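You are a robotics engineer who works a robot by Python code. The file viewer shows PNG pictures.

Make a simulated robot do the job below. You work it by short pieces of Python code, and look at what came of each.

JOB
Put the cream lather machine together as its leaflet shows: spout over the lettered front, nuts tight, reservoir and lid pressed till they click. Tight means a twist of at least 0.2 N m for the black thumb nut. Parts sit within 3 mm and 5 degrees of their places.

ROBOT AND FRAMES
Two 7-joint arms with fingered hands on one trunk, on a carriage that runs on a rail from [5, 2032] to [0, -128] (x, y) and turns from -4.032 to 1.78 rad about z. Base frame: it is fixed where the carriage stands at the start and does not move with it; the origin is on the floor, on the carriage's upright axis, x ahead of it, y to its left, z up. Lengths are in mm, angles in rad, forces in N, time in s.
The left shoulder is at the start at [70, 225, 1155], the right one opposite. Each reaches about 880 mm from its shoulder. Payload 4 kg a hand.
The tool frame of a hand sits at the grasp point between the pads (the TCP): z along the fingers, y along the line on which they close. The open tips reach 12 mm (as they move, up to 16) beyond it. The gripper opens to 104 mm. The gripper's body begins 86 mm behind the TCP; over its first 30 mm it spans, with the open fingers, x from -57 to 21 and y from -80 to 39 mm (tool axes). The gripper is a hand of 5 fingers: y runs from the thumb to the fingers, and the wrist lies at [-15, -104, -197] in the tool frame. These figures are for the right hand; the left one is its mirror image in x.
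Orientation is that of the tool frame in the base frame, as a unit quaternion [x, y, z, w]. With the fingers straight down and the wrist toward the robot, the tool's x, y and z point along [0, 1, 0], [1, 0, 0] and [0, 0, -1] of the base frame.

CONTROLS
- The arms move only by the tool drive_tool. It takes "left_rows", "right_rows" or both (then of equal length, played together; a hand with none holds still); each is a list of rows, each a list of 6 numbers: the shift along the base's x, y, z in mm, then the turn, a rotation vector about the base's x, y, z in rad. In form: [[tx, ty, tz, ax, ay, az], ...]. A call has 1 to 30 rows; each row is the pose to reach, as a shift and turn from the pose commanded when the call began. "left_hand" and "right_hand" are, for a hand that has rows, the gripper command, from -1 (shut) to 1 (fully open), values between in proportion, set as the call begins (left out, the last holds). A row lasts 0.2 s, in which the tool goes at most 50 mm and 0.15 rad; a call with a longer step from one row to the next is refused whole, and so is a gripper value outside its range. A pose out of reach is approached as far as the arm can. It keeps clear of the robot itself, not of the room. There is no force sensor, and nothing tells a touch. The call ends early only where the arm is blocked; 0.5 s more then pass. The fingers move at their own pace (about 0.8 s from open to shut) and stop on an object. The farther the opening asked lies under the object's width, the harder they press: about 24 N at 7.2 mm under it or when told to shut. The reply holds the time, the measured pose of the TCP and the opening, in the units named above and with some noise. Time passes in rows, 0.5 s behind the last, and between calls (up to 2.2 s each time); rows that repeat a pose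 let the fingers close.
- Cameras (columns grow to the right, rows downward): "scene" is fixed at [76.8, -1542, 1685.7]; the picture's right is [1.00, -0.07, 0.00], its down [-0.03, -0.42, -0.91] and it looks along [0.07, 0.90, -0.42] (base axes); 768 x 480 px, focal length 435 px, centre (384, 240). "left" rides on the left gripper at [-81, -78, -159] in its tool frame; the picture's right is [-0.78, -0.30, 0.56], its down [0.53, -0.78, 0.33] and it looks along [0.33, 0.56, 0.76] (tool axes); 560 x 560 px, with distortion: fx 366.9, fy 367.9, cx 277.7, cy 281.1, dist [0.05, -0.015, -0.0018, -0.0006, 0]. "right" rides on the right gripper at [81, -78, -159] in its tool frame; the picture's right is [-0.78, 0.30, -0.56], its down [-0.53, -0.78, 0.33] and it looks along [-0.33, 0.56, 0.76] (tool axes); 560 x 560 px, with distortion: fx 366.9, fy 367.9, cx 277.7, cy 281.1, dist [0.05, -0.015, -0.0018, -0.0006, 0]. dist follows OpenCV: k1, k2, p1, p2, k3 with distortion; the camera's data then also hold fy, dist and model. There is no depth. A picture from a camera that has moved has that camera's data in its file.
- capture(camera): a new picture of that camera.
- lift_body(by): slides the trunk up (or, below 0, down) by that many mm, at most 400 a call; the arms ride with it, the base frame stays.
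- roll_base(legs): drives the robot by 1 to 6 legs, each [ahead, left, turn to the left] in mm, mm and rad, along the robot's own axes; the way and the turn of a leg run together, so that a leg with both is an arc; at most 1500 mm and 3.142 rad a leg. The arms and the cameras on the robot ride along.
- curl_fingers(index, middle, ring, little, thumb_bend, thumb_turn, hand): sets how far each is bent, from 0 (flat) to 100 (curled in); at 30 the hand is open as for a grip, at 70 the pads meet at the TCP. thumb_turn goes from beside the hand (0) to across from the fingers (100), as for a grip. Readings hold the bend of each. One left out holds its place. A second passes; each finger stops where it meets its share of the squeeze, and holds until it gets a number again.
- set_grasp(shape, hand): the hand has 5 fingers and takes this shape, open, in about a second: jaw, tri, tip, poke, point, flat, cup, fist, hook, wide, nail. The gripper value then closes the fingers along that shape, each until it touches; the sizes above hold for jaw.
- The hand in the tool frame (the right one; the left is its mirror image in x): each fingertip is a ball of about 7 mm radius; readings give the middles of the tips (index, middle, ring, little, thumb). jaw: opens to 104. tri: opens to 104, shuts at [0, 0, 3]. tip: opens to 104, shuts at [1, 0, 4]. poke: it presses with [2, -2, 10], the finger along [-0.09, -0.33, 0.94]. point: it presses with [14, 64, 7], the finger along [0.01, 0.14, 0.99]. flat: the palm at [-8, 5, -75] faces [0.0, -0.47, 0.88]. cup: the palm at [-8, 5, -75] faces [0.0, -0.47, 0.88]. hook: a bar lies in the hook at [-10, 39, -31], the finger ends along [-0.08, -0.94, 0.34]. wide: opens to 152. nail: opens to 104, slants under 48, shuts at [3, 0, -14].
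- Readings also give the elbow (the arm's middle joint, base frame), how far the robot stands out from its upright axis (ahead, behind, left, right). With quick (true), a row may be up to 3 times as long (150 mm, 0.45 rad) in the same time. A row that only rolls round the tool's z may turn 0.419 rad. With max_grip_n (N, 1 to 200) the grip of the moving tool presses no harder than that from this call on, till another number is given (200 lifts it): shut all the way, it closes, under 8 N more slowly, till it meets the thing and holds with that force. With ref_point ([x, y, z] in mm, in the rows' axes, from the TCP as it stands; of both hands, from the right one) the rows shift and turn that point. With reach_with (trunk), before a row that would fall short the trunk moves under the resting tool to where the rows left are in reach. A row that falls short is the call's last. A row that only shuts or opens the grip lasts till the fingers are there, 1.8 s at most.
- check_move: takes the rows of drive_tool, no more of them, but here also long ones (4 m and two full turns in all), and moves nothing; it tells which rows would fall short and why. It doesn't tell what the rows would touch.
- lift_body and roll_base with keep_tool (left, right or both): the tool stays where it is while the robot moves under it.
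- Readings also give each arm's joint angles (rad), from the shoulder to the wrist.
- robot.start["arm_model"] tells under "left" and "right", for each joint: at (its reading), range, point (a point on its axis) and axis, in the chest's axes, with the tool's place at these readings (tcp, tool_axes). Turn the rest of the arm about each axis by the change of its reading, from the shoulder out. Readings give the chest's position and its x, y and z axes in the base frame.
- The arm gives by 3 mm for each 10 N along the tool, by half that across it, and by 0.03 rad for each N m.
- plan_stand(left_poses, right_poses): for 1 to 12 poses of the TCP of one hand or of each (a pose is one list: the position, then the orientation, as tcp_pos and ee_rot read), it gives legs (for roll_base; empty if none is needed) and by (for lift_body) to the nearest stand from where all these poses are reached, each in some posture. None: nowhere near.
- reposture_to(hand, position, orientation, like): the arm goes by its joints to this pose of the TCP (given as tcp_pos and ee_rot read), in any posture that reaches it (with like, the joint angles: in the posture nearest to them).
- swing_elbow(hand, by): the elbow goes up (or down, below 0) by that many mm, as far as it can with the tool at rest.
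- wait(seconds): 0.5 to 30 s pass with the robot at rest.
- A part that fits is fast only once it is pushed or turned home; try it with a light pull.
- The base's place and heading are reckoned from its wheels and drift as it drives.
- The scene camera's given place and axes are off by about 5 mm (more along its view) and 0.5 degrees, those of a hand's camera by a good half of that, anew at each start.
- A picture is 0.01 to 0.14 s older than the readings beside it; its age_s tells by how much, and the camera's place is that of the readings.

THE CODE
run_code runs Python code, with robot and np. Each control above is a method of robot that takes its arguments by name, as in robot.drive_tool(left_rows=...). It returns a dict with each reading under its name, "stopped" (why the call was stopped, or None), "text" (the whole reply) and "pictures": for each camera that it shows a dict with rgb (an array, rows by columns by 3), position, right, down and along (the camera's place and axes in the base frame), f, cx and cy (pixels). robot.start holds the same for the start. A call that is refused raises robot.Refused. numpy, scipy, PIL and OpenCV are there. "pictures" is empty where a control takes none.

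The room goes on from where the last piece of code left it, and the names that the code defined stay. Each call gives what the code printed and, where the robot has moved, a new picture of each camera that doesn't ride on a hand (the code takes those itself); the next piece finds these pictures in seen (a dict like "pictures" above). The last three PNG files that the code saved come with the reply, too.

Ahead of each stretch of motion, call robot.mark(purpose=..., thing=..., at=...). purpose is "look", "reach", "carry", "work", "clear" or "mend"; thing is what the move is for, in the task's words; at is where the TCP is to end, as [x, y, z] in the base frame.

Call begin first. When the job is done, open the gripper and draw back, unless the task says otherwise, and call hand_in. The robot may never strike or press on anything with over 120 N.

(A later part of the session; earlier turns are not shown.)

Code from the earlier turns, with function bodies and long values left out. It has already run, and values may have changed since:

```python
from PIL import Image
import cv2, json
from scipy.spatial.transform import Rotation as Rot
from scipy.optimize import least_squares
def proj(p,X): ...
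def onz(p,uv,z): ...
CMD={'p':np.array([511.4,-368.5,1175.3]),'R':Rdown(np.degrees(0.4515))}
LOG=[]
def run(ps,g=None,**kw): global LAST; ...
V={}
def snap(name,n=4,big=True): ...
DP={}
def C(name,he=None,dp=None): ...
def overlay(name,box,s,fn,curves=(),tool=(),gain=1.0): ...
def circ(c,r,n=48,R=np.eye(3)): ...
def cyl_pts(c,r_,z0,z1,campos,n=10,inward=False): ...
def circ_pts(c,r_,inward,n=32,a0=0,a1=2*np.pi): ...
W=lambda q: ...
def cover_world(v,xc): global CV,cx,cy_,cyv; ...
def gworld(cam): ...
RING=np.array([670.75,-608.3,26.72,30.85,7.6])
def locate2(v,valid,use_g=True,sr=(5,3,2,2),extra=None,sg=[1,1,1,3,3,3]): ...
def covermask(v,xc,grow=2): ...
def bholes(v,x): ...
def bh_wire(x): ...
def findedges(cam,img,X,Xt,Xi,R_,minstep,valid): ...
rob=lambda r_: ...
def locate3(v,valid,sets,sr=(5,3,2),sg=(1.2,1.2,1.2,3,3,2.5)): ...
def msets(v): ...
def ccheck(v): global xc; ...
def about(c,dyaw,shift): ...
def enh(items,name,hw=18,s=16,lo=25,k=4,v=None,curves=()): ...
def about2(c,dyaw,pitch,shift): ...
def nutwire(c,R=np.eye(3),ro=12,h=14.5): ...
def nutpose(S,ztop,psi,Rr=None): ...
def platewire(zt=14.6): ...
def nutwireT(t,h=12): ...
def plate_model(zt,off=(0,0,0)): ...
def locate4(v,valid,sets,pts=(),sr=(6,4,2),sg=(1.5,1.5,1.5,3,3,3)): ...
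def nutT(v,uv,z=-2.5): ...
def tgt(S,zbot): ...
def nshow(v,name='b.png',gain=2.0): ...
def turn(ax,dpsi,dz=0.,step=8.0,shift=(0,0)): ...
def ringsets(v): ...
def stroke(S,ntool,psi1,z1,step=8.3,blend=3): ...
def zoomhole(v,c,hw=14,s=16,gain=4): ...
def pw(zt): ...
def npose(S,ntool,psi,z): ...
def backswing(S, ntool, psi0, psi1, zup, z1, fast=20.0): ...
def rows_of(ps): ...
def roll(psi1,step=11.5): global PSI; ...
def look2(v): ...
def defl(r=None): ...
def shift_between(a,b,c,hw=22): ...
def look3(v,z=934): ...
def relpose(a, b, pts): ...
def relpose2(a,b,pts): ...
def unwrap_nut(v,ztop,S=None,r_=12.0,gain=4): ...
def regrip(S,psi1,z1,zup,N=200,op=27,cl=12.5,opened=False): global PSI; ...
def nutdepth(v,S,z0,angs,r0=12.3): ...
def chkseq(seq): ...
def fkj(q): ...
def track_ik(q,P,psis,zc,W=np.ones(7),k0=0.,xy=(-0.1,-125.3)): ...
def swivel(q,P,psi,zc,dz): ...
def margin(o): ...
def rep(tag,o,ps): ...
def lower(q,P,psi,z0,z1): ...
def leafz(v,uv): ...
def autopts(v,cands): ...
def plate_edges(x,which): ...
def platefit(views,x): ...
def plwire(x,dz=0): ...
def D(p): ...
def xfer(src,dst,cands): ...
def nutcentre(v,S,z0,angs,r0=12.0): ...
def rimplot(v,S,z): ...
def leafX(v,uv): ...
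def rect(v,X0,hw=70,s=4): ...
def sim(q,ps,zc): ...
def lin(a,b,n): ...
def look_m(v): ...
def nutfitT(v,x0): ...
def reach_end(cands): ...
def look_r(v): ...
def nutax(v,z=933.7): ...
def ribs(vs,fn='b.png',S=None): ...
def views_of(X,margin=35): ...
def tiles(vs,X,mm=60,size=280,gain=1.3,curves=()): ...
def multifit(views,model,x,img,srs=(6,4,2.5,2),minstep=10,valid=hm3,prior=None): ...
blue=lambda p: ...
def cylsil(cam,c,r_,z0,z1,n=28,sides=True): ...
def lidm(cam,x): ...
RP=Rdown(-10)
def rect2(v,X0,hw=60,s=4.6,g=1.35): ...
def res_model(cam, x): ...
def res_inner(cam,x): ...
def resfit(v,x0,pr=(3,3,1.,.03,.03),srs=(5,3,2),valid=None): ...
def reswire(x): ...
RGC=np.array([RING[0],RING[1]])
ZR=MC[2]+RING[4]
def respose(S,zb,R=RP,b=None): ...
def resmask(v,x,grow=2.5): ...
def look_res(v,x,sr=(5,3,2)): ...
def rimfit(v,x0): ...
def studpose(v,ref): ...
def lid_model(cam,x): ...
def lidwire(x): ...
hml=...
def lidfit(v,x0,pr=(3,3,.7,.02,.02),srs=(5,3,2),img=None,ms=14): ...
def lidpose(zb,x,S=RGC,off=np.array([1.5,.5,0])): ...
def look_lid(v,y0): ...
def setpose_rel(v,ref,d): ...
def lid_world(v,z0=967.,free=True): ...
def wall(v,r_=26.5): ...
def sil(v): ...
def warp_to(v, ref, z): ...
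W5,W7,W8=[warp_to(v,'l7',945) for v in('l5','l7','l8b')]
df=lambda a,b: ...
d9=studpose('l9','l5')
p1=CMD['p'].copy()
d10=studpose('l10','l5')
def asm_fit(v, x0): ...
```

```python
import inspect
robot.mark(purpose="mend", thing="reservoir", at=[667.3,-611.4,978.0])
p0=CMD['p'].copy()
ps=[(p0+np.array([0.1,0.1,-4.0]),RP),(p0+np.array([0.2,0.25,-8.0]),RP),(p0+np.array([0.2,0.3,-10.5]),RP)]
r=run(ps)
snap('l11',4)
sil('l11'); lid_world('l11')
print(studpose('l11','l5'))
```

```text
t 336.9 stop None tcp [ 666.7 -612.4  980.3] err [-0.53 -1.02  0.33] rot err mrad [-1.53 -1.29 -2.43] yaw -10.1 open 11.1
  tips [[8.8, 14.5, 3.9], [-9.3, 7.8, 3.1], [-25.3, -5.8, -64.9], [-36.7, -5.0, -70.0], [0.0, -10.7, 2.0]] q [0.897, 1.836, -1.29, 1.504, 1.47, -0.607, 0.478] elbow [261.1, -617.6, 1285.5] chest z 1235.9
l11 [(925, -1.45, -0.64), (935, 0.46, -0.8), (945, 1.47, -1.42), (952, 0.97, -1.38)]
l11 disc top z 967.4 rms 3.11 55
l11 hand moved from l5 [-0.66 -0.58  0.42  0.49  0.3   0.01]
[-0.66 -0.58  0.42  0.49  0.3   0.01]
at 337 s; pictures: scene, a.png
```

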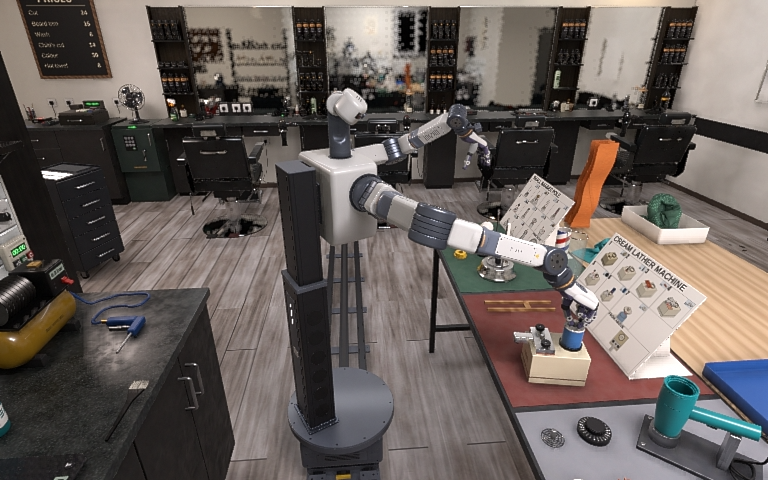

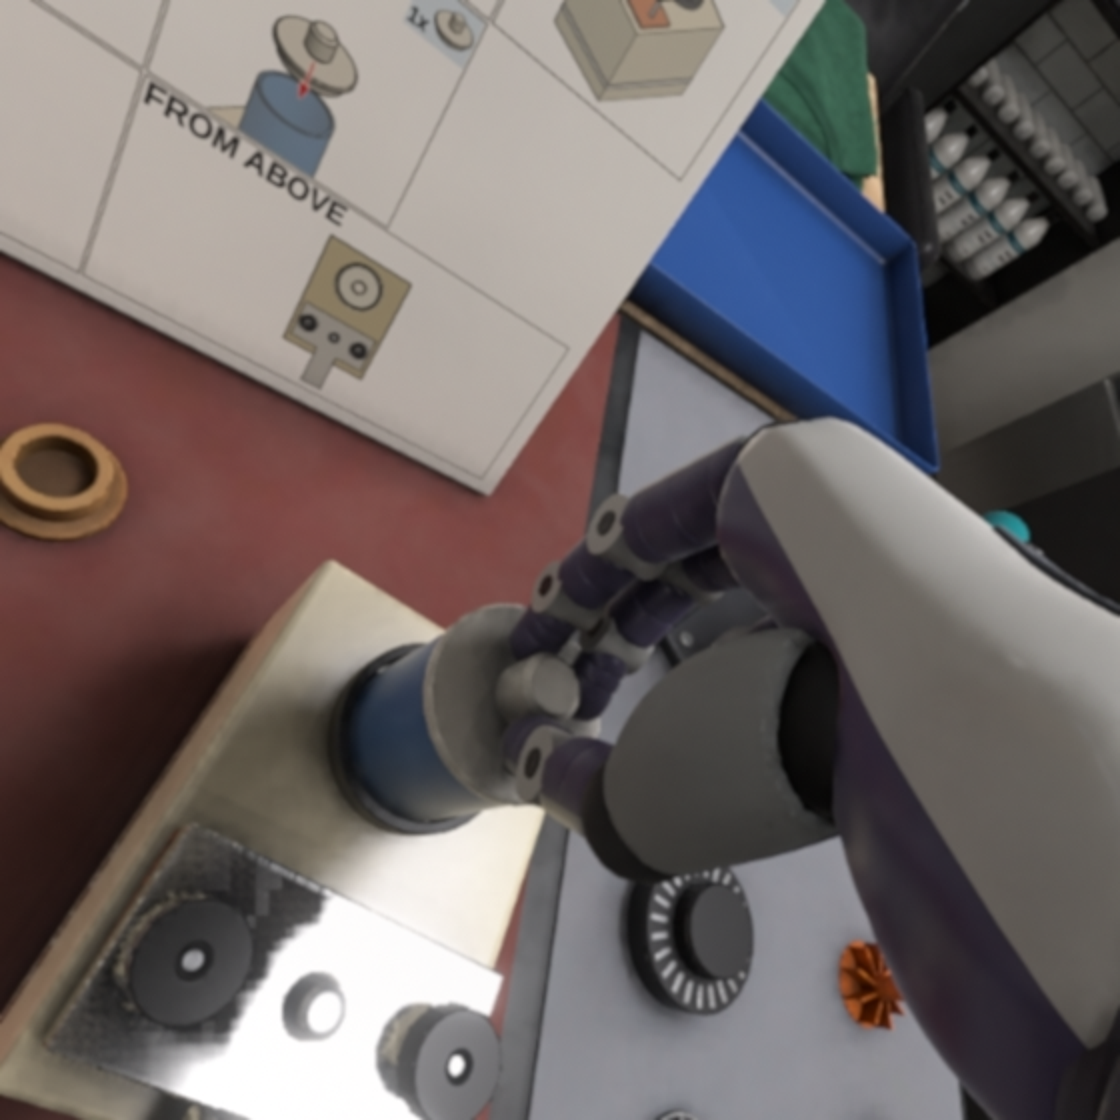

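```python
d=studpose('l11','l5'); setpose_rel('l11','l5',d)
sil('l11'); lid_world('l11')
try:
    print(asm_fit('l11',[RGC[0],RGC[1],967,0,0]))
except Exception as e: print(e)
for v in ['l3','l4','l5','l6','l7','l8','l9','l10']:
    if v in V: print(v, V[v]['cmd'][0].round(1), np.round(V[v]['tcp'],1), V[v]['tips'][[0,1,4]].tolist())
```

```text
l11 hand moved from l5 [-0.66 -0.58  0.42  0.49  0.3   0.01]
l11 [(925, -0.06, -0.27), (935, -1.52, -1.46), (945, 0.03, 0.34), (952, -0.06, 0.49)]
l11 disc top z 969.58 rms 0.9 49
l11 top-axis [0.79 0.  ] z 968.3 tilt [1.7  1.76] foot-axis [-1.18  1.9 ] foot z 904.4 rms 0.58 80
[ 671.54 -608.3   968.29    0.03    0.03]
l3 [ 667.5 -610.7  995.2] [ 665.6 -611.1  995.8] [[9.1, 12.8, 4.1], [-10.9, 8.2, 3.4], [-1.6, -12.6, 1.6]]
l4 [ 668.9 -610.7  984.2] [ 669.6 -610.   985.3] [[9.1, 12.8, 4.1], [-10.9, 8.2, 3.4], [-1.6, -12.6, 1.6]]
l5 [ 668.3 -611.1  978.7] [ 667.4 -611.   980.2] [[9.1, 12.8, 4.1], [-8.4, 6.6, 3.2], [0.8, -13.1, 2.4]]
l6 [ 668.3 -611.1  971.7] [ 668.8 -611.   979.3] [[8.5, 13.5, 4.4], [-8.4, 6.6, 3.2], [0.8, -13.1, 2.4]]
l7 [ 668.3 -611.1  965.7] [ 668.7 -611.4  979.1] [[9.1, 12.9, 3.3], [-8.4, 6.6, 3.2], [0.8, -13.1, 2.4]]
l8 [ 668.3 -611.1  980. ] [ 668.  -610.1  981.2] [[9.1, 14.3, 3.8], [-10.2, 7.4, 2.4], [-0.5, -12.3, 1.7]]
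l9 [ 667.8 -611.1  984. ] [ 667.8 -611.3  983.8] [[10.1, 14.2, 3.9], [-7.9, 8.0, 2.8], [0.1, -11.8, 2.8]]
l10 [ 667.  -611.7  990.5] [ 667.4 -610.5  989.8] [[8.8, 14.5, 3.9], [-7.9, 8.0, 2.8], [0.1, -11.8, 2.8]]
at 337 s; pictures: b.png
```

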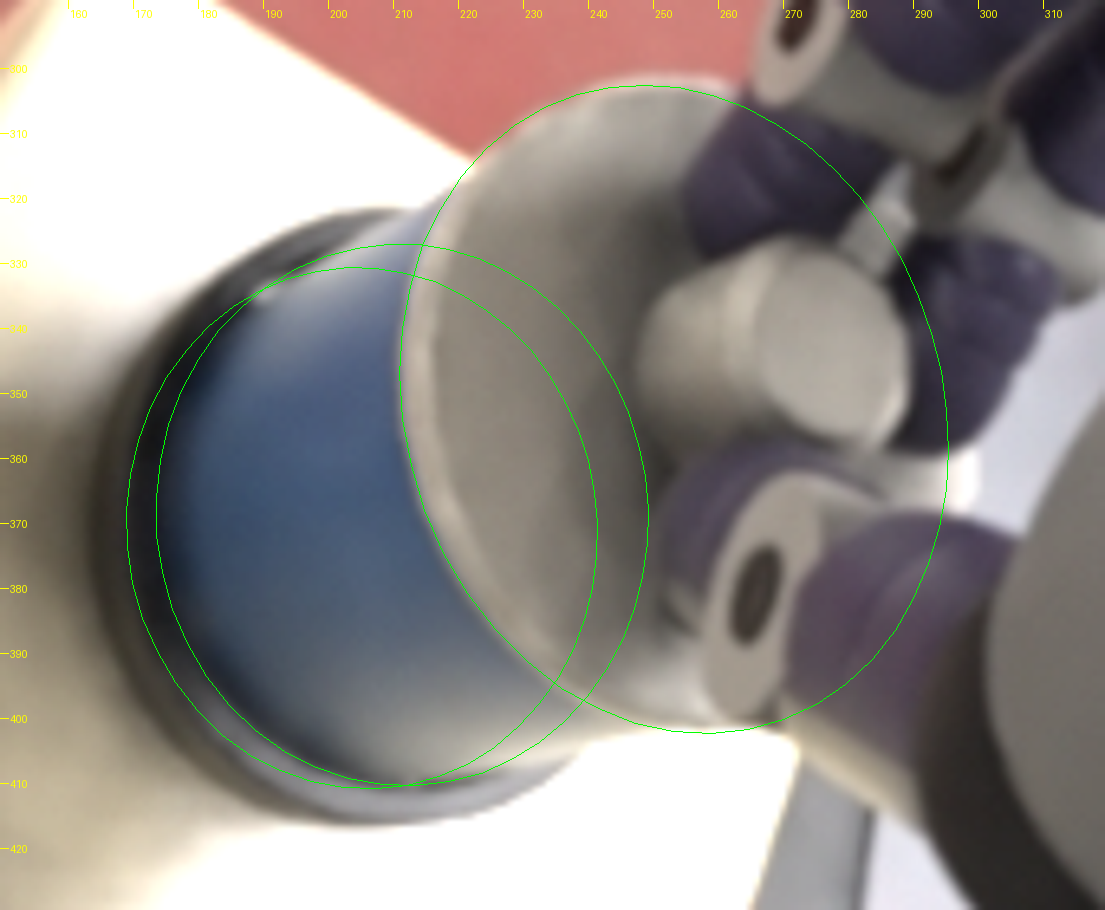

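```python
robot.mark(purpose="mend", thing="reservoir", at=[667.8,-611.1,978.0])
p0=CMD['p'].copy()
tgt=np.array([667.9,-611.1,966.0])
ps=[(np.r_[tgt[:2],z],RP) for z in (977.0,973.5,970.0,967.5,966.0)]+[(tgt,RP)]
r=run(ps)
snap('l12',4)
d=studpose('l12','l5'); setpose_rel('l12','l5',d)
sil('l12'); lid_world('l12')
for v in ['l6','l7','l8']:
    sil(v); lid_world(v); studpose(v,'l5')
```

```text
t 338.7 stop None tcp [ 666.9 -610.6  978.4] err [-1.   0.5 12.4] rot err mrad [ -1.23 -14.1   -1.15] yaw -10.1 open 10.3
  tips [[8.8, 12.9, 3.8], [-8.9, 6.9, 3.5], [-25.3, -5.8, -64.9], [-36.7, -5.0, -70.0], [-0.6, -11.3, 1.5]] q [0.892, 1.829, -1.3, 1.496, 1.466, -0.583, 0.485] elbow [263.3, -614.6, 1285.5] chest z 1236.8
l12 hand moved from l5 [ -1.12   0.36  -1.72   1.3  -11.76  -0.81]
l12 [(925, -0.56, 0.0), (935, -1.51, -1.46), (945, -0.23, 0.11), (952, -0.59, -0.14)]
l12 disc top z 966.05 rms 1.09 53
l6 [(925, -0.28, -0.06), (935, -1.51, -1.46), (945, 0.03, 0.0), (952, -0.39, -0.14)]
l6 disc top z 966.36 rms 0.5 54
l6 hand moved from l5 [-0.52  0.33 -1.25  1.38 -6.37 -0.49]
l7 [(925, -0.31, -0.15), (935, -1.51, -1.45), (945, 0.03, 0.03), (952, -0.45, -0.05)]
l7 disc top z 966.5 rms 0.59 54
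l7 hand moved from l5 [ -0.49   0.05  -1.43   1.88 -11.47  -2.77]
l8 [(925, -0.72, 0.45), (935, -1.48, -1.46), (945, -0.56, 0.93), (952, -0.66, 1.12)]
l8 disc top z 968.92 rms 0.78 34
l8 hand moved from l5 [ 0.28 -0.39  0.57 -0.05  0.24  0.08]
at 339 s; pictures: scene, a.png
```

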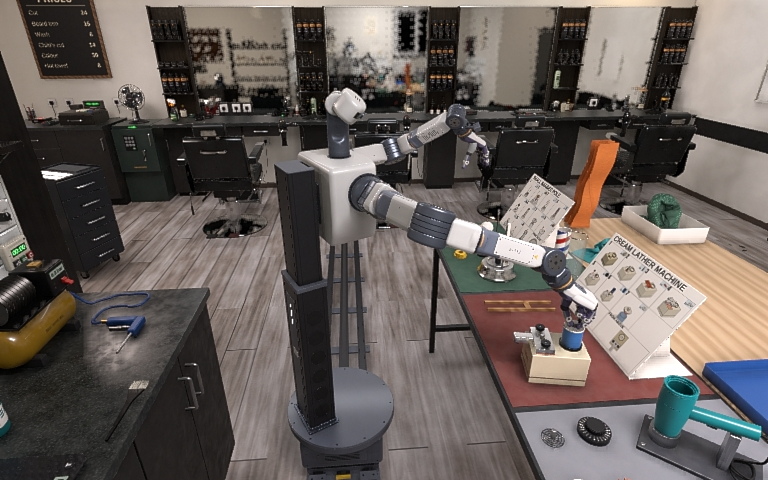

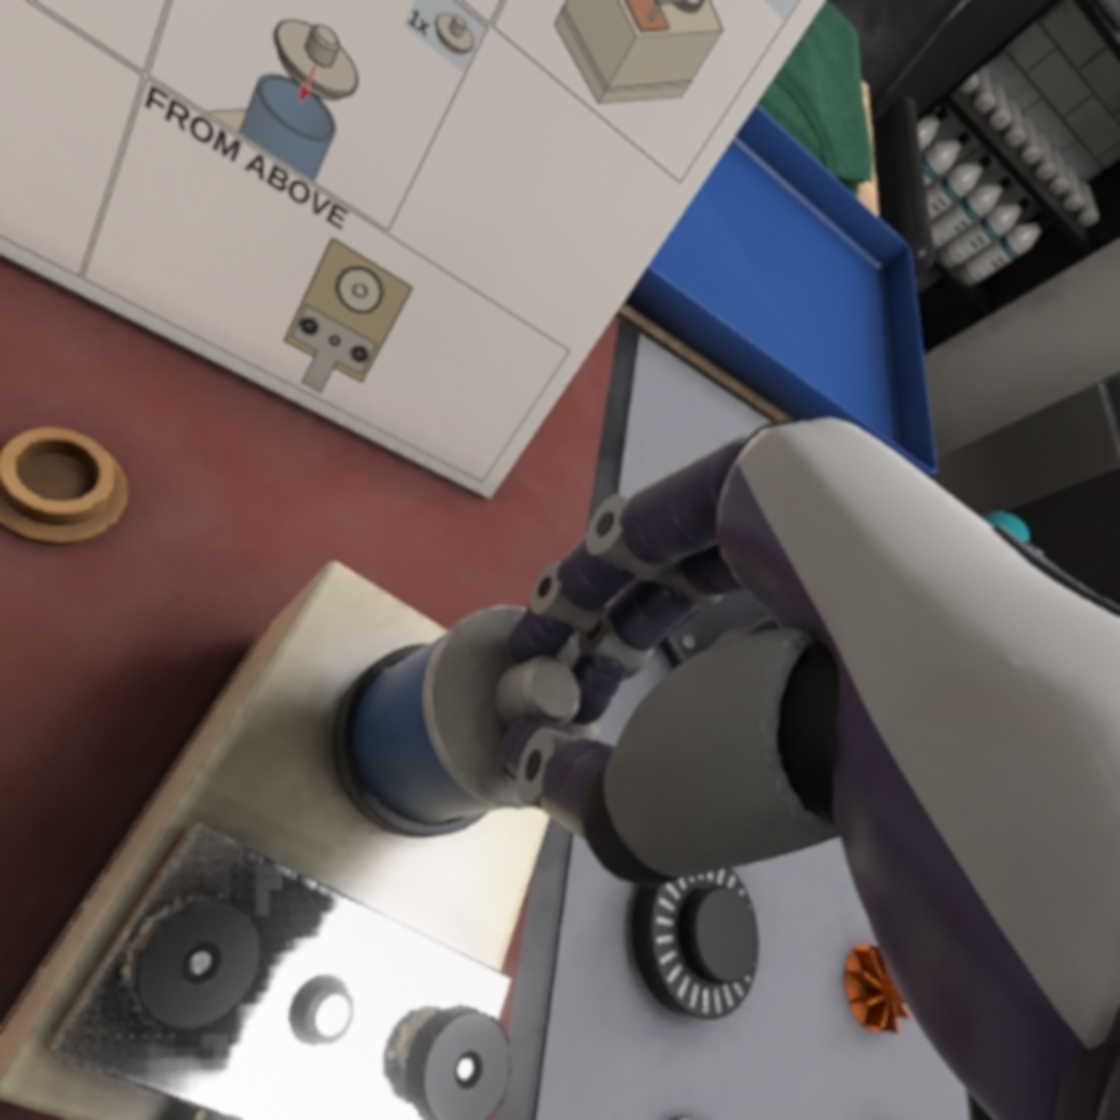

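```python
for p,R_,r in LOG[-26:]:
    print(r['t'], p.round(1), np.round(np.array(r['right_tcp_pos'])-p,1), r['right_opening'], r['chest position'][2])
```

```text
305.1 [ 750.8 -354.5  884.9] [-0.9  0.3  0.3] 69.3 1235.2
306.3 [ 750.5 -356.2  852. ] [1.4 1.  0.3] 65.1 1235.2
307.8 [ 750.5 -356.2  852. ] [1.3 1.  0.4] 43.5 1235.2
309.0 [ 750.5 -356.2  884. ] [0.  0.2 0.9] 45.0 1235.2
312.2 [ 669.3 -609.   970.2] [-0.3 -0.   0.6] 42.1 1235.2
313.2 [ 668.  -609.2  960.4] [-0.4 -0.7  0. ] 42.1 1235.2
314.3 [ 667.7 -608.9  954.4] [-0.   0.6  0.6] 42.3 1235.2
315.3 [ 667.7 -608.9  947.9] [0.6 1.7 4.8] 42.2 1234.2
316.0 [ 667.7 -608.9  943.9] [0.7 2.1 8.3] 42.4 1235.8
316.7 [ 667.7 -608.9  939.9] [ 0.2  0.6 10.6] 43.0 1234.6
318.0 [ 667.7 -608.9  954.4] [ 0.3 -0.2 -2. ] 42.1 1235.9
319.6 [ 667.7 -608.9  986.4] [1.  1.4 1.3] 62.2 1239.7
322.2 [ 617.6 -441.8  849.5] [ 0.6  0.4 -0.7] 30.1 1239.7
323.2 [ 617.5 -442.   825.6] [-0.6 -0.4  0.3] 24.3 1239.7
324.6 [ 617.5 -442.   825.6] [-0.8 -0.2  0.4] 10.1 1239.6
325.8 [ 617.5 -442.   855.6] [ 0.5  0.8 -0.1] 11.0 1239.6
328.4 [ 667.5 -610.7  995.2] [-1.9 -0.4  0.6] 11.0 1237.1
329.3 [ 668.9 -610.7  984.2] [0.7 0.7 1.1] 10.7 1237.1
330.4 [ 668.3 -611.1  978.7] [-0.9  0.1  1.5] 10.4 1237.2
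331.7 [ 668.3 -611.1  971.7] [0.5 0.1 7.6] 10.5 1236.9
332.5 [ 668.3 -611.1  965.7] [ 0.4 -0.3 13.4] 10.4 1237.1
333.8 [ 668.3 -611.1  980. ] [-0.3  1.   1.2] 11.1 1235.9
334.8 [ 667.8 -611.1  984. ] [-0.  -0.2 -0.2] 11.0 1235.9
335.8 [ 667.  -611.7  990.5] [ 0.4  1.2 -0.7] 11.1 1235.9
336.9 [ 667.2 -611.4  980. ] [-0.5 -1.   0.3] 11.1 1235.9
338.7 [ 667.9 -611.1  966. ] [-1.   0.5 12.4] 10.3 1236.8
at 339 s; pictures: none, as the robot has not moved
```

```python
robot.mark(purpose="work", thing="reservoir", at=[667.1,-610.9,978.8])
ps=[(np.array([667.6,-611.0,970.0]),RP),(np.array([667.3,-610.95,974.0]),RP),(np.array([667.1,-610.9,976.8]),RP),(np.array([667.1,-610.9,978.1]),RP),(np.array([667.1,-610.9,978.8]),RP)]
r=run(ps)
snap('l13',6)
d=studpose('l13','l5'); setpose_rel('l13','l5',d)
sil('l13'); lid_world('l13')
print(asm_fit('l13',[RGC[0],RGC[1],966.4,0,0]))
```

```text
t 340.2 stop None tcp [ 667.9 -610.1  980.1] err [0.8 0.8 1.3] rot err mrad [-3.06 -2.57 -2.43] yaw -10.1 open 10.1
  tips [[8.6, 13.7, 4.0], [-8.9, 6.9, 3.5], [-25.3, -5.8, -64.9], [-36.7, -5.0, -70.0], [-0.6, -11.3, 1.5]] q [0.892, 1.836, -1.288, 1.508, 1.464, -0.602, 0.487] elbow [258.6, -621.3, 1286.3] chest z 1236.9
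l13 hand moved from l5 [-0.87  0.48 -0.76  0.15 -0.16  0.12]
l13 [(925, -1.0, 0.12), (935, -1.42, -1.46), (945, -0.7, 0.53), (952, -0.77, 0.33)]
l13 disc top z 967.51 rms 2.6 52
l13 top-axis [0.01 1.36] z 968.2 tilt [-1.95 -0.5 ] foot-axis [ 0.57 -0.82] foot z 904.2 rms 0.61 81
[ 670.76 -606.94  968.19   -0.03   -0.01]
at 340 s; pictures: scene, a.png, b.png
```

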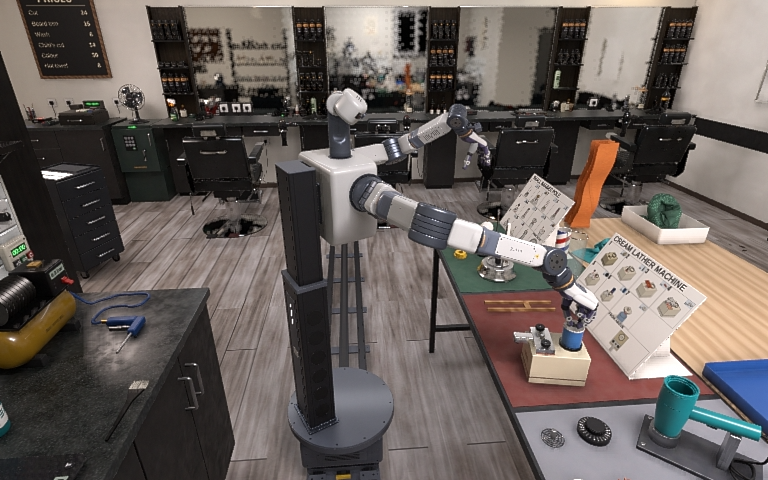

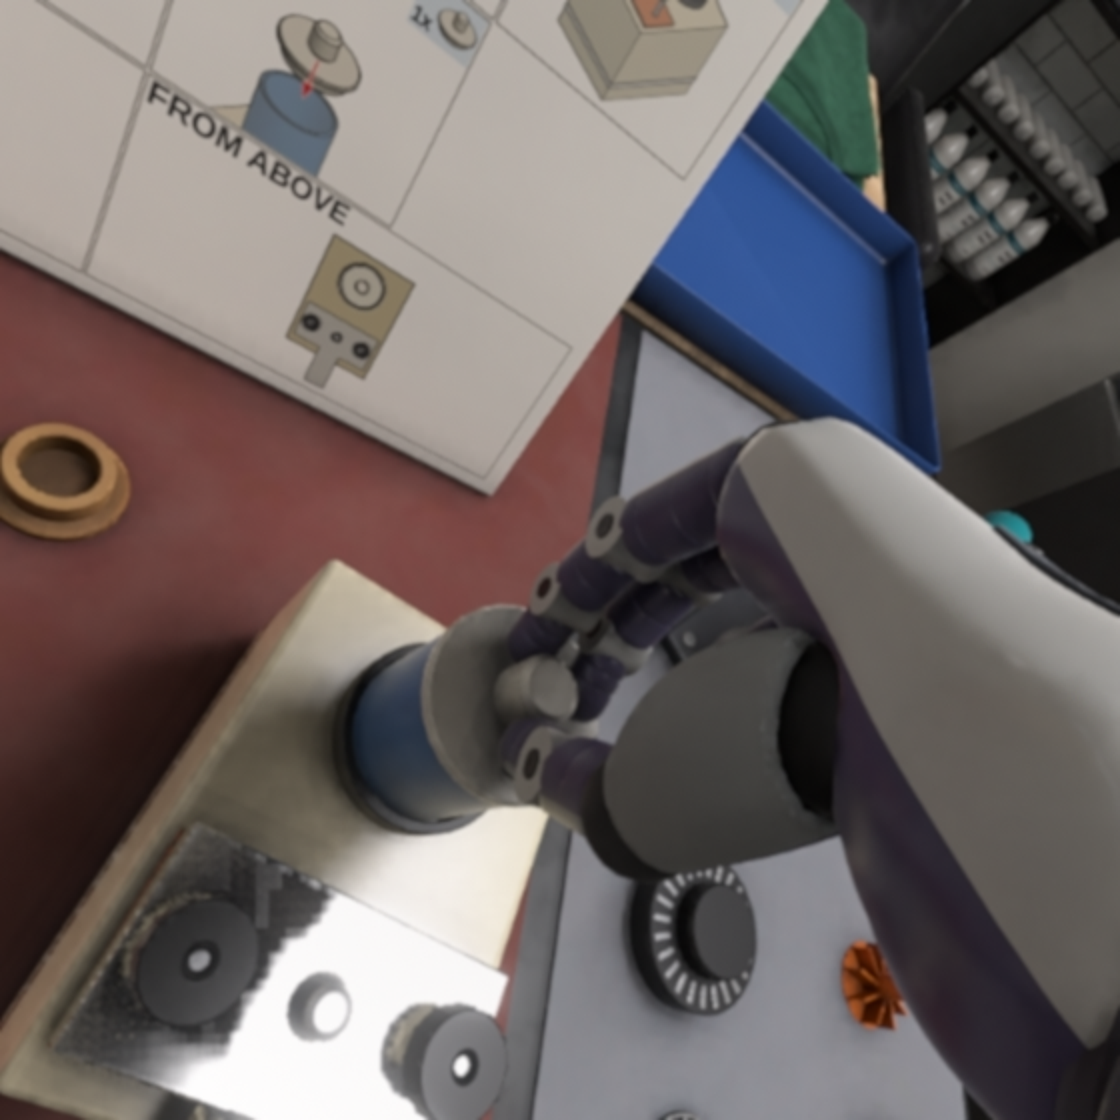

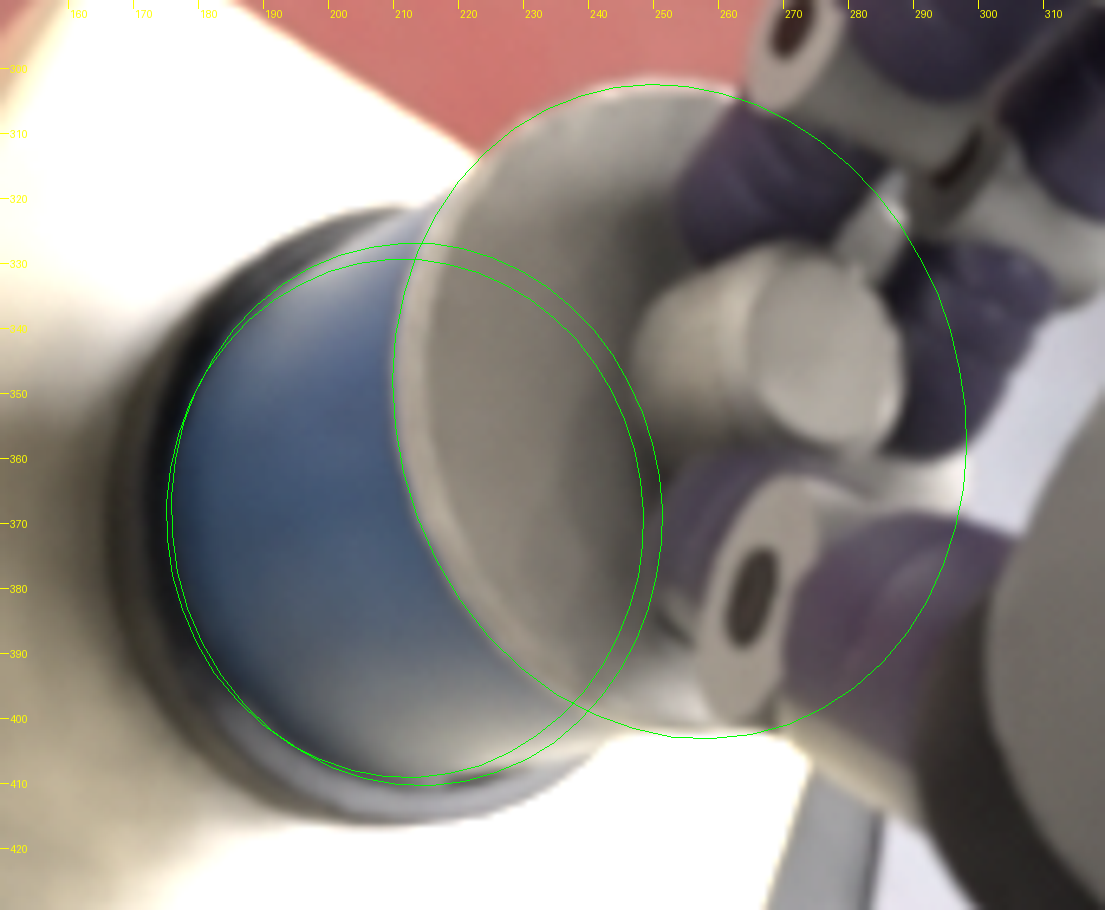

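```python
res={}
for v in ['r4','r6','r7','r8','r9']:
    d=studpose(v,'r5'); res[v]=d
    print('   cmd diff',(V[v]['cmd'][0]-V['r5']['cmd'][0]).round(2),' give',(d[:3]-(V[v]['cmd'][0]-V['r5']['cmd'][0])).round(2), 'tips',V[v]['tips'][[0,1,4]].tolist())
for v in ['l4','l6','l7','l8','l9','l10','l11','l12','l13']:
    d=studpose(v,'l5'); res[v]=d
    print('   cmd diff',(V[v]['cmd'][0]-V['l5']['cmd'][0]).round(2),' give',(d[:3]-(V[v]['cmd'][0]-V['l5']['cmd'][0])).round(2))
ims=[]
for v in ['r4','r5','r6','r7','r8','r9']:
    im=Image.fromarray(np.clip(V[v]['rgb'][280:460,140:340].astype(float)*1.5,0,255).astype(np.uint8)).resize((600,540),Image.BICUBIC); ims.append(np.array(im))
Image.fromarray(np.vstack([np.hstack(ims[:3]),np.hstack(ims[3:])])).save('a.png')
```

```text
r4 hand moved from r5 [-0.14 -0.15  5.45 -0.29  0.59 -0.28]
   cmd diff [ 0.25 -0.3   6.  ]  give [-0.39  0.15 -0.55] tips [[9.0, 29.6, 4.0], [-9.0, 30.1, 3.5], [0.3, -28.3, 2.7]]
r6 hand moved from r5 [-0.45  0.2  -2.74 -0.63 -6.17  0.25]
   cmd diff [ 0.   0.  -6.5]  give [-0.45  0.2   3.76] tips [[9.0, 29.6, 4.0], [-8.0, 30.2, 3.6], [-0.5, -29.2, 3.1]]
r7 hand moved from r5 [-0.33  0.69 -3.14 -1.16 -8.89  1.07]
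   cmd diff [  0.    0.  -10.5]  give [-0.33  0.69  7.36] tips [[7.5, 29.8, 4.0], [-9.3, 29.2, 4.4], [-0.5, -29.2, 3.1]]
r8 hand moved from r5 [ -0.29   0.48  -3.92  -2.1  -11.91   0.7 ]
   cmd diff [  0.    0.  -14.5]  give [-0.29  0.48 10.58] tips [[7.5, 29.8, 4.0], [-9.3, 29.2, 4.4], [-0.5, -29.2, 3.1]]
r9 hand moved from r5 [-0.37 -0.35 -2.1  -0.4   1.62  3.16]
   cmd diff [0. 0. 0.]  give [-0.37 -0.35 -2.1 ] tips [[8.6, 29.5, 3.7], [-9.3, 29.2, 4.4], [0.5, -29.9, 3.8]]
l4 hand moved from l5 [ 0.43  0.44  5.06 -0.04 -0.11 -0.26]
   cmd diff [0.6 0.4 5.5]  give [-0.17  0.04 -0.44]
l6 hand moved from l5 [-0.52  0.33 -1.25  1.38 -6.37 -0.49]
   cmd diff [ 0.  0. -7.]  give [-0.52  0.33  5.75]
l7 hand moved from l5 [ -0.49   0.05  -1.43   1.88 -11.47  -2.77]
   cmd diff [  0.   0. -13.]  give [-0.49  0.05 11.57]
l8 hand moved from l5 [ 0.28 -0.39  0.57 -0.05  0.24  0.08]
   cmd diff [0.  0.  1.3]  give [ 0.28 -0.39 -0.73]
l9 hand moved from l5 [ 0.15 -0.26  3.58 -0.56 -0.11  0.13]
   cmd diff [-0.5  0.   5.3]  give [ 0.65 -0.26 -1.72]
l10 hand moved from l5 [-0.92 -0.65 10.26 -2.36 -0.77 -0.54]
   cmd diff [-1.3  -0.55 11.8 ]  give [ 0.38 -0.1  -1.54]
l11 hand moved from l5 [-0.66 -0.58  0.42  0.49  0.3   0.01]
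   cmd diff [-1.1  -0.25  1.3 ]  give [ 0.44 -0.33 -0.88]
l12 hand moved from l5 [ -1.12   0.36  -1.72   1.3  -11.76  -0.81]
   cmd diff [ -0.43   0.03 -12.67]  give [-0.69  0.33 10.94]
l13 hand moved from l5 [-0.87  0.48 -0.76  0.15 -0.16  0.12]
   cmd diff [-1.23  0.23  0.13]  give [ 0.36  0.25 -0.89]
at 340 s; pictures: a.png
```

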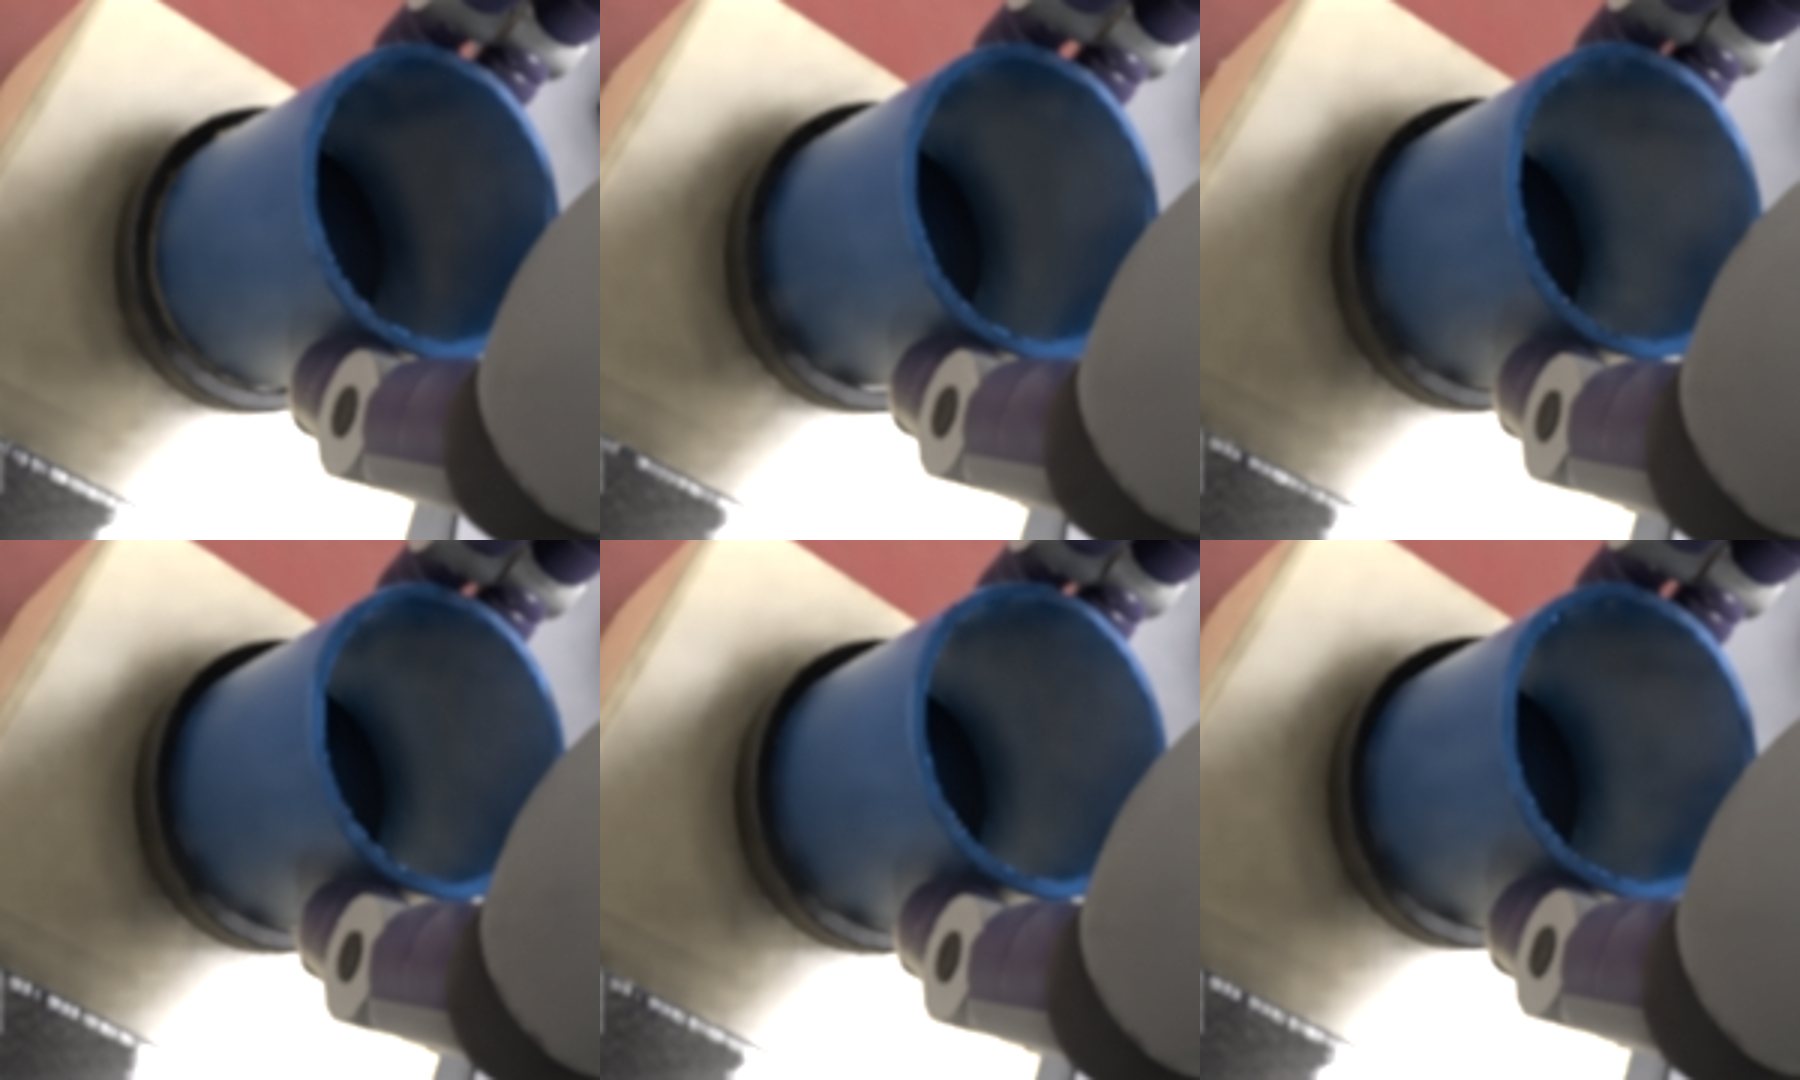

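```python
import io,contextlib
from scipy.ndimage import map_coordinates, gaussian_filter1d
for v in ['r4','r6','r7','r8','r9']: setpose_rel(v,'r5',res[v])
for v in ['l4','l6','l7','l8','l9','l10','l11','l12','l13']: setpose_rel(v,'l5',res[v])
def strips(v,zz=np.arange(960,905,-.25),rr=np.arange(22,31,.05)):
    cam=C(v); d=cam['position'][:2]-RGC; L=np.linalg.norm(d); az=np.arctan2(d[1],d[0]); b=np.arccos(26/L); out=[]
    for s in (-1,1):
        a=az+s*b; Rr,Z=np.meshgrid(rr,zz)
        X=np.c_[(RGC[0]+Rr*np.cos(a)).ravel(),(RGC[1]+Rr*np.sin(a)).ravel(),Z.ravel()]; uv=proj(cam,X).reshape(*Rr.shape,2).astype(np.float32)
        out.append(cv2.remap(V[v]['rgb'].astype(np.float32),uv[...,0],uv[...,1],cv2.INTER_CUBIC))
    return out,np.degrees(az),L
vs=['r5','r6','r7','r8','r9','r10','l3','l4','l5','l6','l7','l8','l11','l12','l13']
rows=[[],[]]
from PIL import ImageDraw
for v in vs:
    o,az,L=strips(v)
    for k in (0,1):
        im=Image.fromarray(np.clip(o[k]*1.3,0,255).astype(np.uint8)).resize((120,440),Image.BICUBIC); dr=ImageDraw.Draw(im); dr.text((2,2),v,fill=(255,255,0)); x=(26-22)/9*120; 
        for y in range(0,440,20): dr.line([(x,y),(x,y+5)],fill=(0,255,0))
        rows[k].append(np.array(im))
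print(az,L)
Image.fromarray(np.vstack([np.hstack(rows[0]),np.hstack(rows[1])])).save('a.png')
```

```text
124.55849451487138 110.41490432731803
at 340 s; pictures: a.png
```

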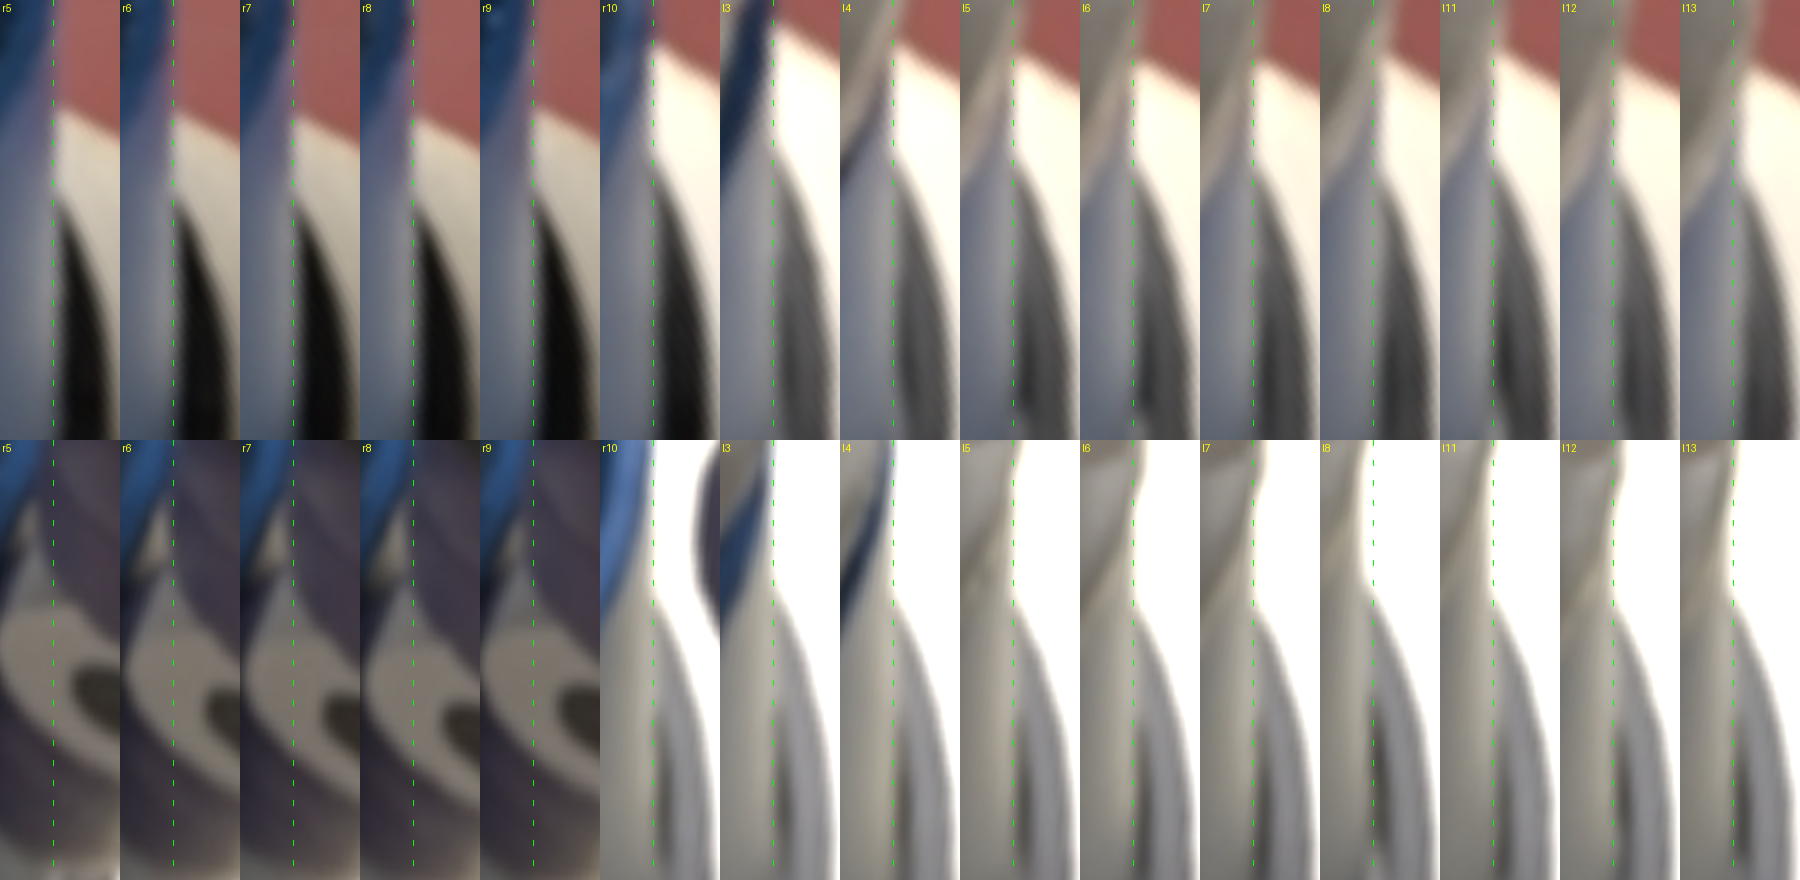

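```python
zz=np.arange(960,905,-.25); rr=np.arange(22,31,.05)
def edge_at(S,z0,z1,lo,hi,sign):
    m=(zz>=z0)&(zz<=z1); p=S[m].mean((0,2)); g=gaussian_filter1d(p,3,order=1)*sign; w=(rr>lo)&(rr<hi); i=np.where(w)[0][np.argmax(g[w])]
    ww=np.abs(rr-rr[i])<.9; gg=np.clip(g[ww]-.4*g[i],0,None); return (gg*rr[ww]).sum()/gg.sum()
for v in vs:
    o,az,L=strips(v)
    print(v.ljust(4),'side0 top %.2f  foot %.2f ring %.2f | side1 top %.2f foot %.2f ring %.2f'%(edge_at(o[0],942,946 if v[0]=='r' else 948,24.5,28,1),edge_at(o[0],910,918,25,28,-1),edge_at(o[0],912,916,28.5,30.9,1),edge_at(o[1],943,950,24,28,1),edge_at(o[1],910,920,24.5,27,-1),edge_at(o[1],912,916,28.5,30.9,1)))
print([k for k in V.keys()][:60])
Image.fromarray(np.hstack([np.array(Image.fromarray(V[k]['rgb']).resize((1000,1000),Image.BICUBIC)) for k in ('r0','r2')])).save('a.png')
```

```text
code180:4: RuntimeWarning: invalid value encountered in scalar divide
  ww=np.abs(rr-rr[i])<.9; gg=np.clip(g[ww]-.4*g[i],0,None); return (gg*rr[ww]).sum()/gg.sum()
r5   side0 top 26.15  foot 26.56 ring 30.12 | side1 top 23.60 foot nan ring 30.45
r6   side0 top 25.84  foot 26.42 ring 30.14 | side1 top 24.13 foot nan ring 30.26
r7   side0 top 25.85  foot 26.48 ring 30.15 | side1 top 24.00 foot nan ring 30.28
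r8   side0 top 25.83  foot 26.44 ring 30.10 | side1 top 24.00 foot nan ring 29.46
r9   side0 top 25.87  foot 26.46 ring 30.12 | side1 top 24.08 foot nan ring 30.49
r10  side0 top 25.82  foot 26.44 ring 30.13 | side1 top 25.85 foot 26.19 ring 30.36
l3   side0 top 25.83  foot 26.36 ring 30.33 | side1 top 25.83 foot 26.08 ring 30.36
l4   side0 top 25.83  foot 26.33 ring 30.28 | side1 top 25.72 foot 26.11 ring 30.41
l5   side0 top 25.96  foot 26.26 ring 30.31 | side1 top 25.96 foot 26.15 ring 30.38
l6   side0 top 25.98  foot 26.28 ring 30.29 | side1 top 25.98 foot 26.17 ring 30.39
l7   side0 top 25.99  foot 26.30 ring 30.27 | side1 top 25.94 foot 26.15 ring 30.37
l8   side0 top 26.55  foot 26.49 ring 30.29 | side1 top 25.08 foot 25.81 ring 30.39
l11  side0 top 25.97  foot 26.08 ring 30.29 | side1 top 25.64 foot 26.19 ring 30.37
l12  side0 top 26.23  foot 26.45 ring 30.27 | side1 top 25.86 foot 26.16 ring 30.38
l13  side0 top 26.69  foot 26.73 ring 30.31 | side1 top 25.48 foot 26.01 ring 30.38
['R1', 'aug1', 'R0', 'S', 'aug2', 'aug3', 'aug4', 'S1', 'aug5', 'aug6', 'g0', 'g0b', 'g1', 'g2', 'g3', 'g4', 'g5', 'g6', 'g7', 'g8', 'g9', 'g9b', 'g10', 'g11', 'g12', 'g13', 'h0', 'h0b', 'h1', 'h2', 'h3', 'h4', 'h5', 'h6', 'h7', 'h8', 'h9', 'h10', 'i0', 'i1', 'i2', 'i2b', 'i3', 'i4', 'i5', 'i6', 'i7', 'i8', 'i9', 'i10', 'i11', 'i12', 'n1', 'n2', 'n3', 'n4', 'n5', 't0', 't1', 't2']
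at 340 s; pictures: a.png
```

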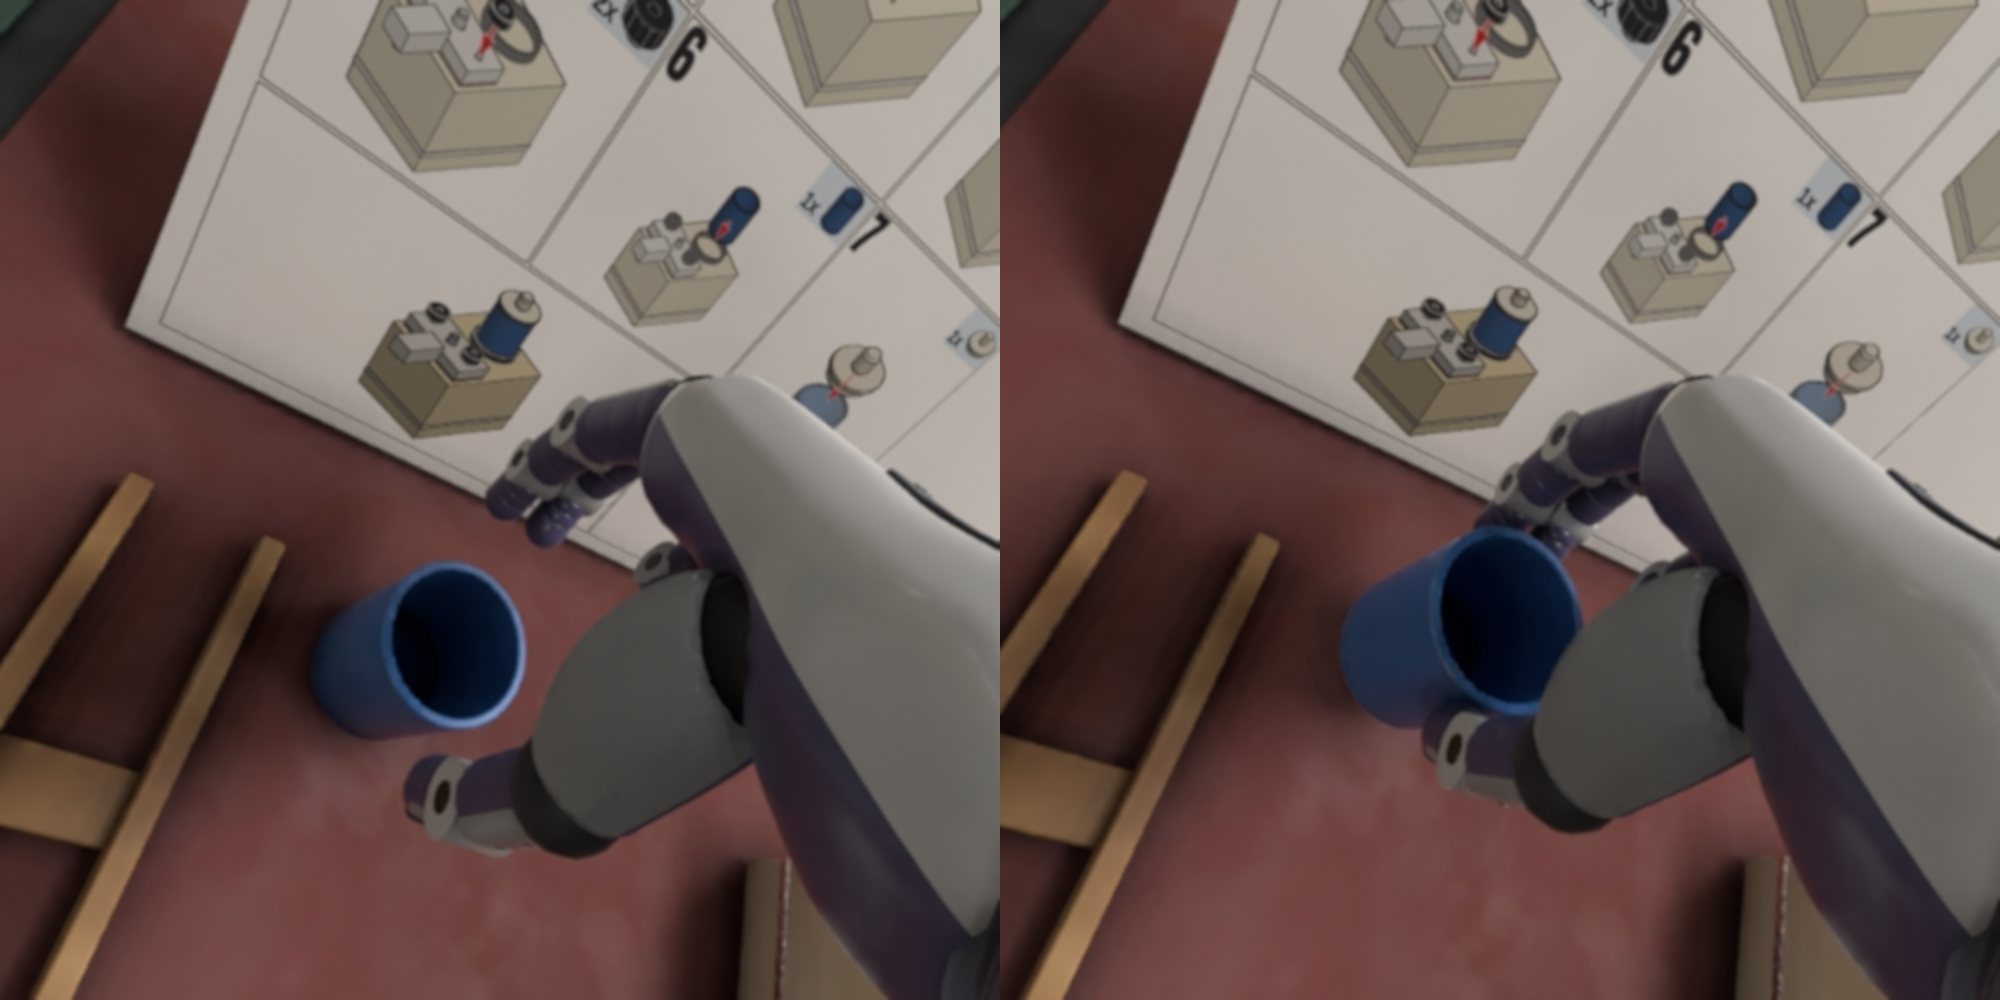

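```python
robot.mark(purpose="mend", thing="reservoir", at=[667.1,-611.2,1018.0])
ps=[(np.array([667.1,-611.0,z]),RP) for z in (982.5,989.5,1000.0,1011.0,1016.5,1018.0)]
r=run(ps)
snap('l14',6)
d=studpose('l14','l5'); setpose_rel('l14','l5',d)
x=asm_fit('l14',[RGC[0],RGC[1],966.4+40,0,0]); print(x)
```

```text
t 341.9 stop None tcp [ 668.8 -610.2 1018.1] err [1.7 0.8 0.1] rot err mrad [-3.06 -2.57 -2.43] yaw -10.1 open 9.5
  tips [[8.6, 13.7, 4.0], [-8.9, 6.9, 3.5], [-25.3, -5.8, -64.9], [-36.7, -5.0, -70.0], [-0.6, -11.3, 1.5]] q [0.915, 1.869, -1.208, 1.522, 1.501, -0.703, 0.438] elbow [252.8, -625.1, 1294.6] chest z 1236.9
l14 hand moved from l5 [  7.47  -5.97  22.14  52.61 102.4  -22.49]
l14 top-axis [ 1.96 -0.14] z 1004.9 tilt [0.18 3.46] foot-axis [-1.9   0.06] foot z 941.0 rms 0.7 58
[ 672.71 -608.44 1004.91    0.      0.06]
at 342 s; pictures: scene, a.png, b.png
```

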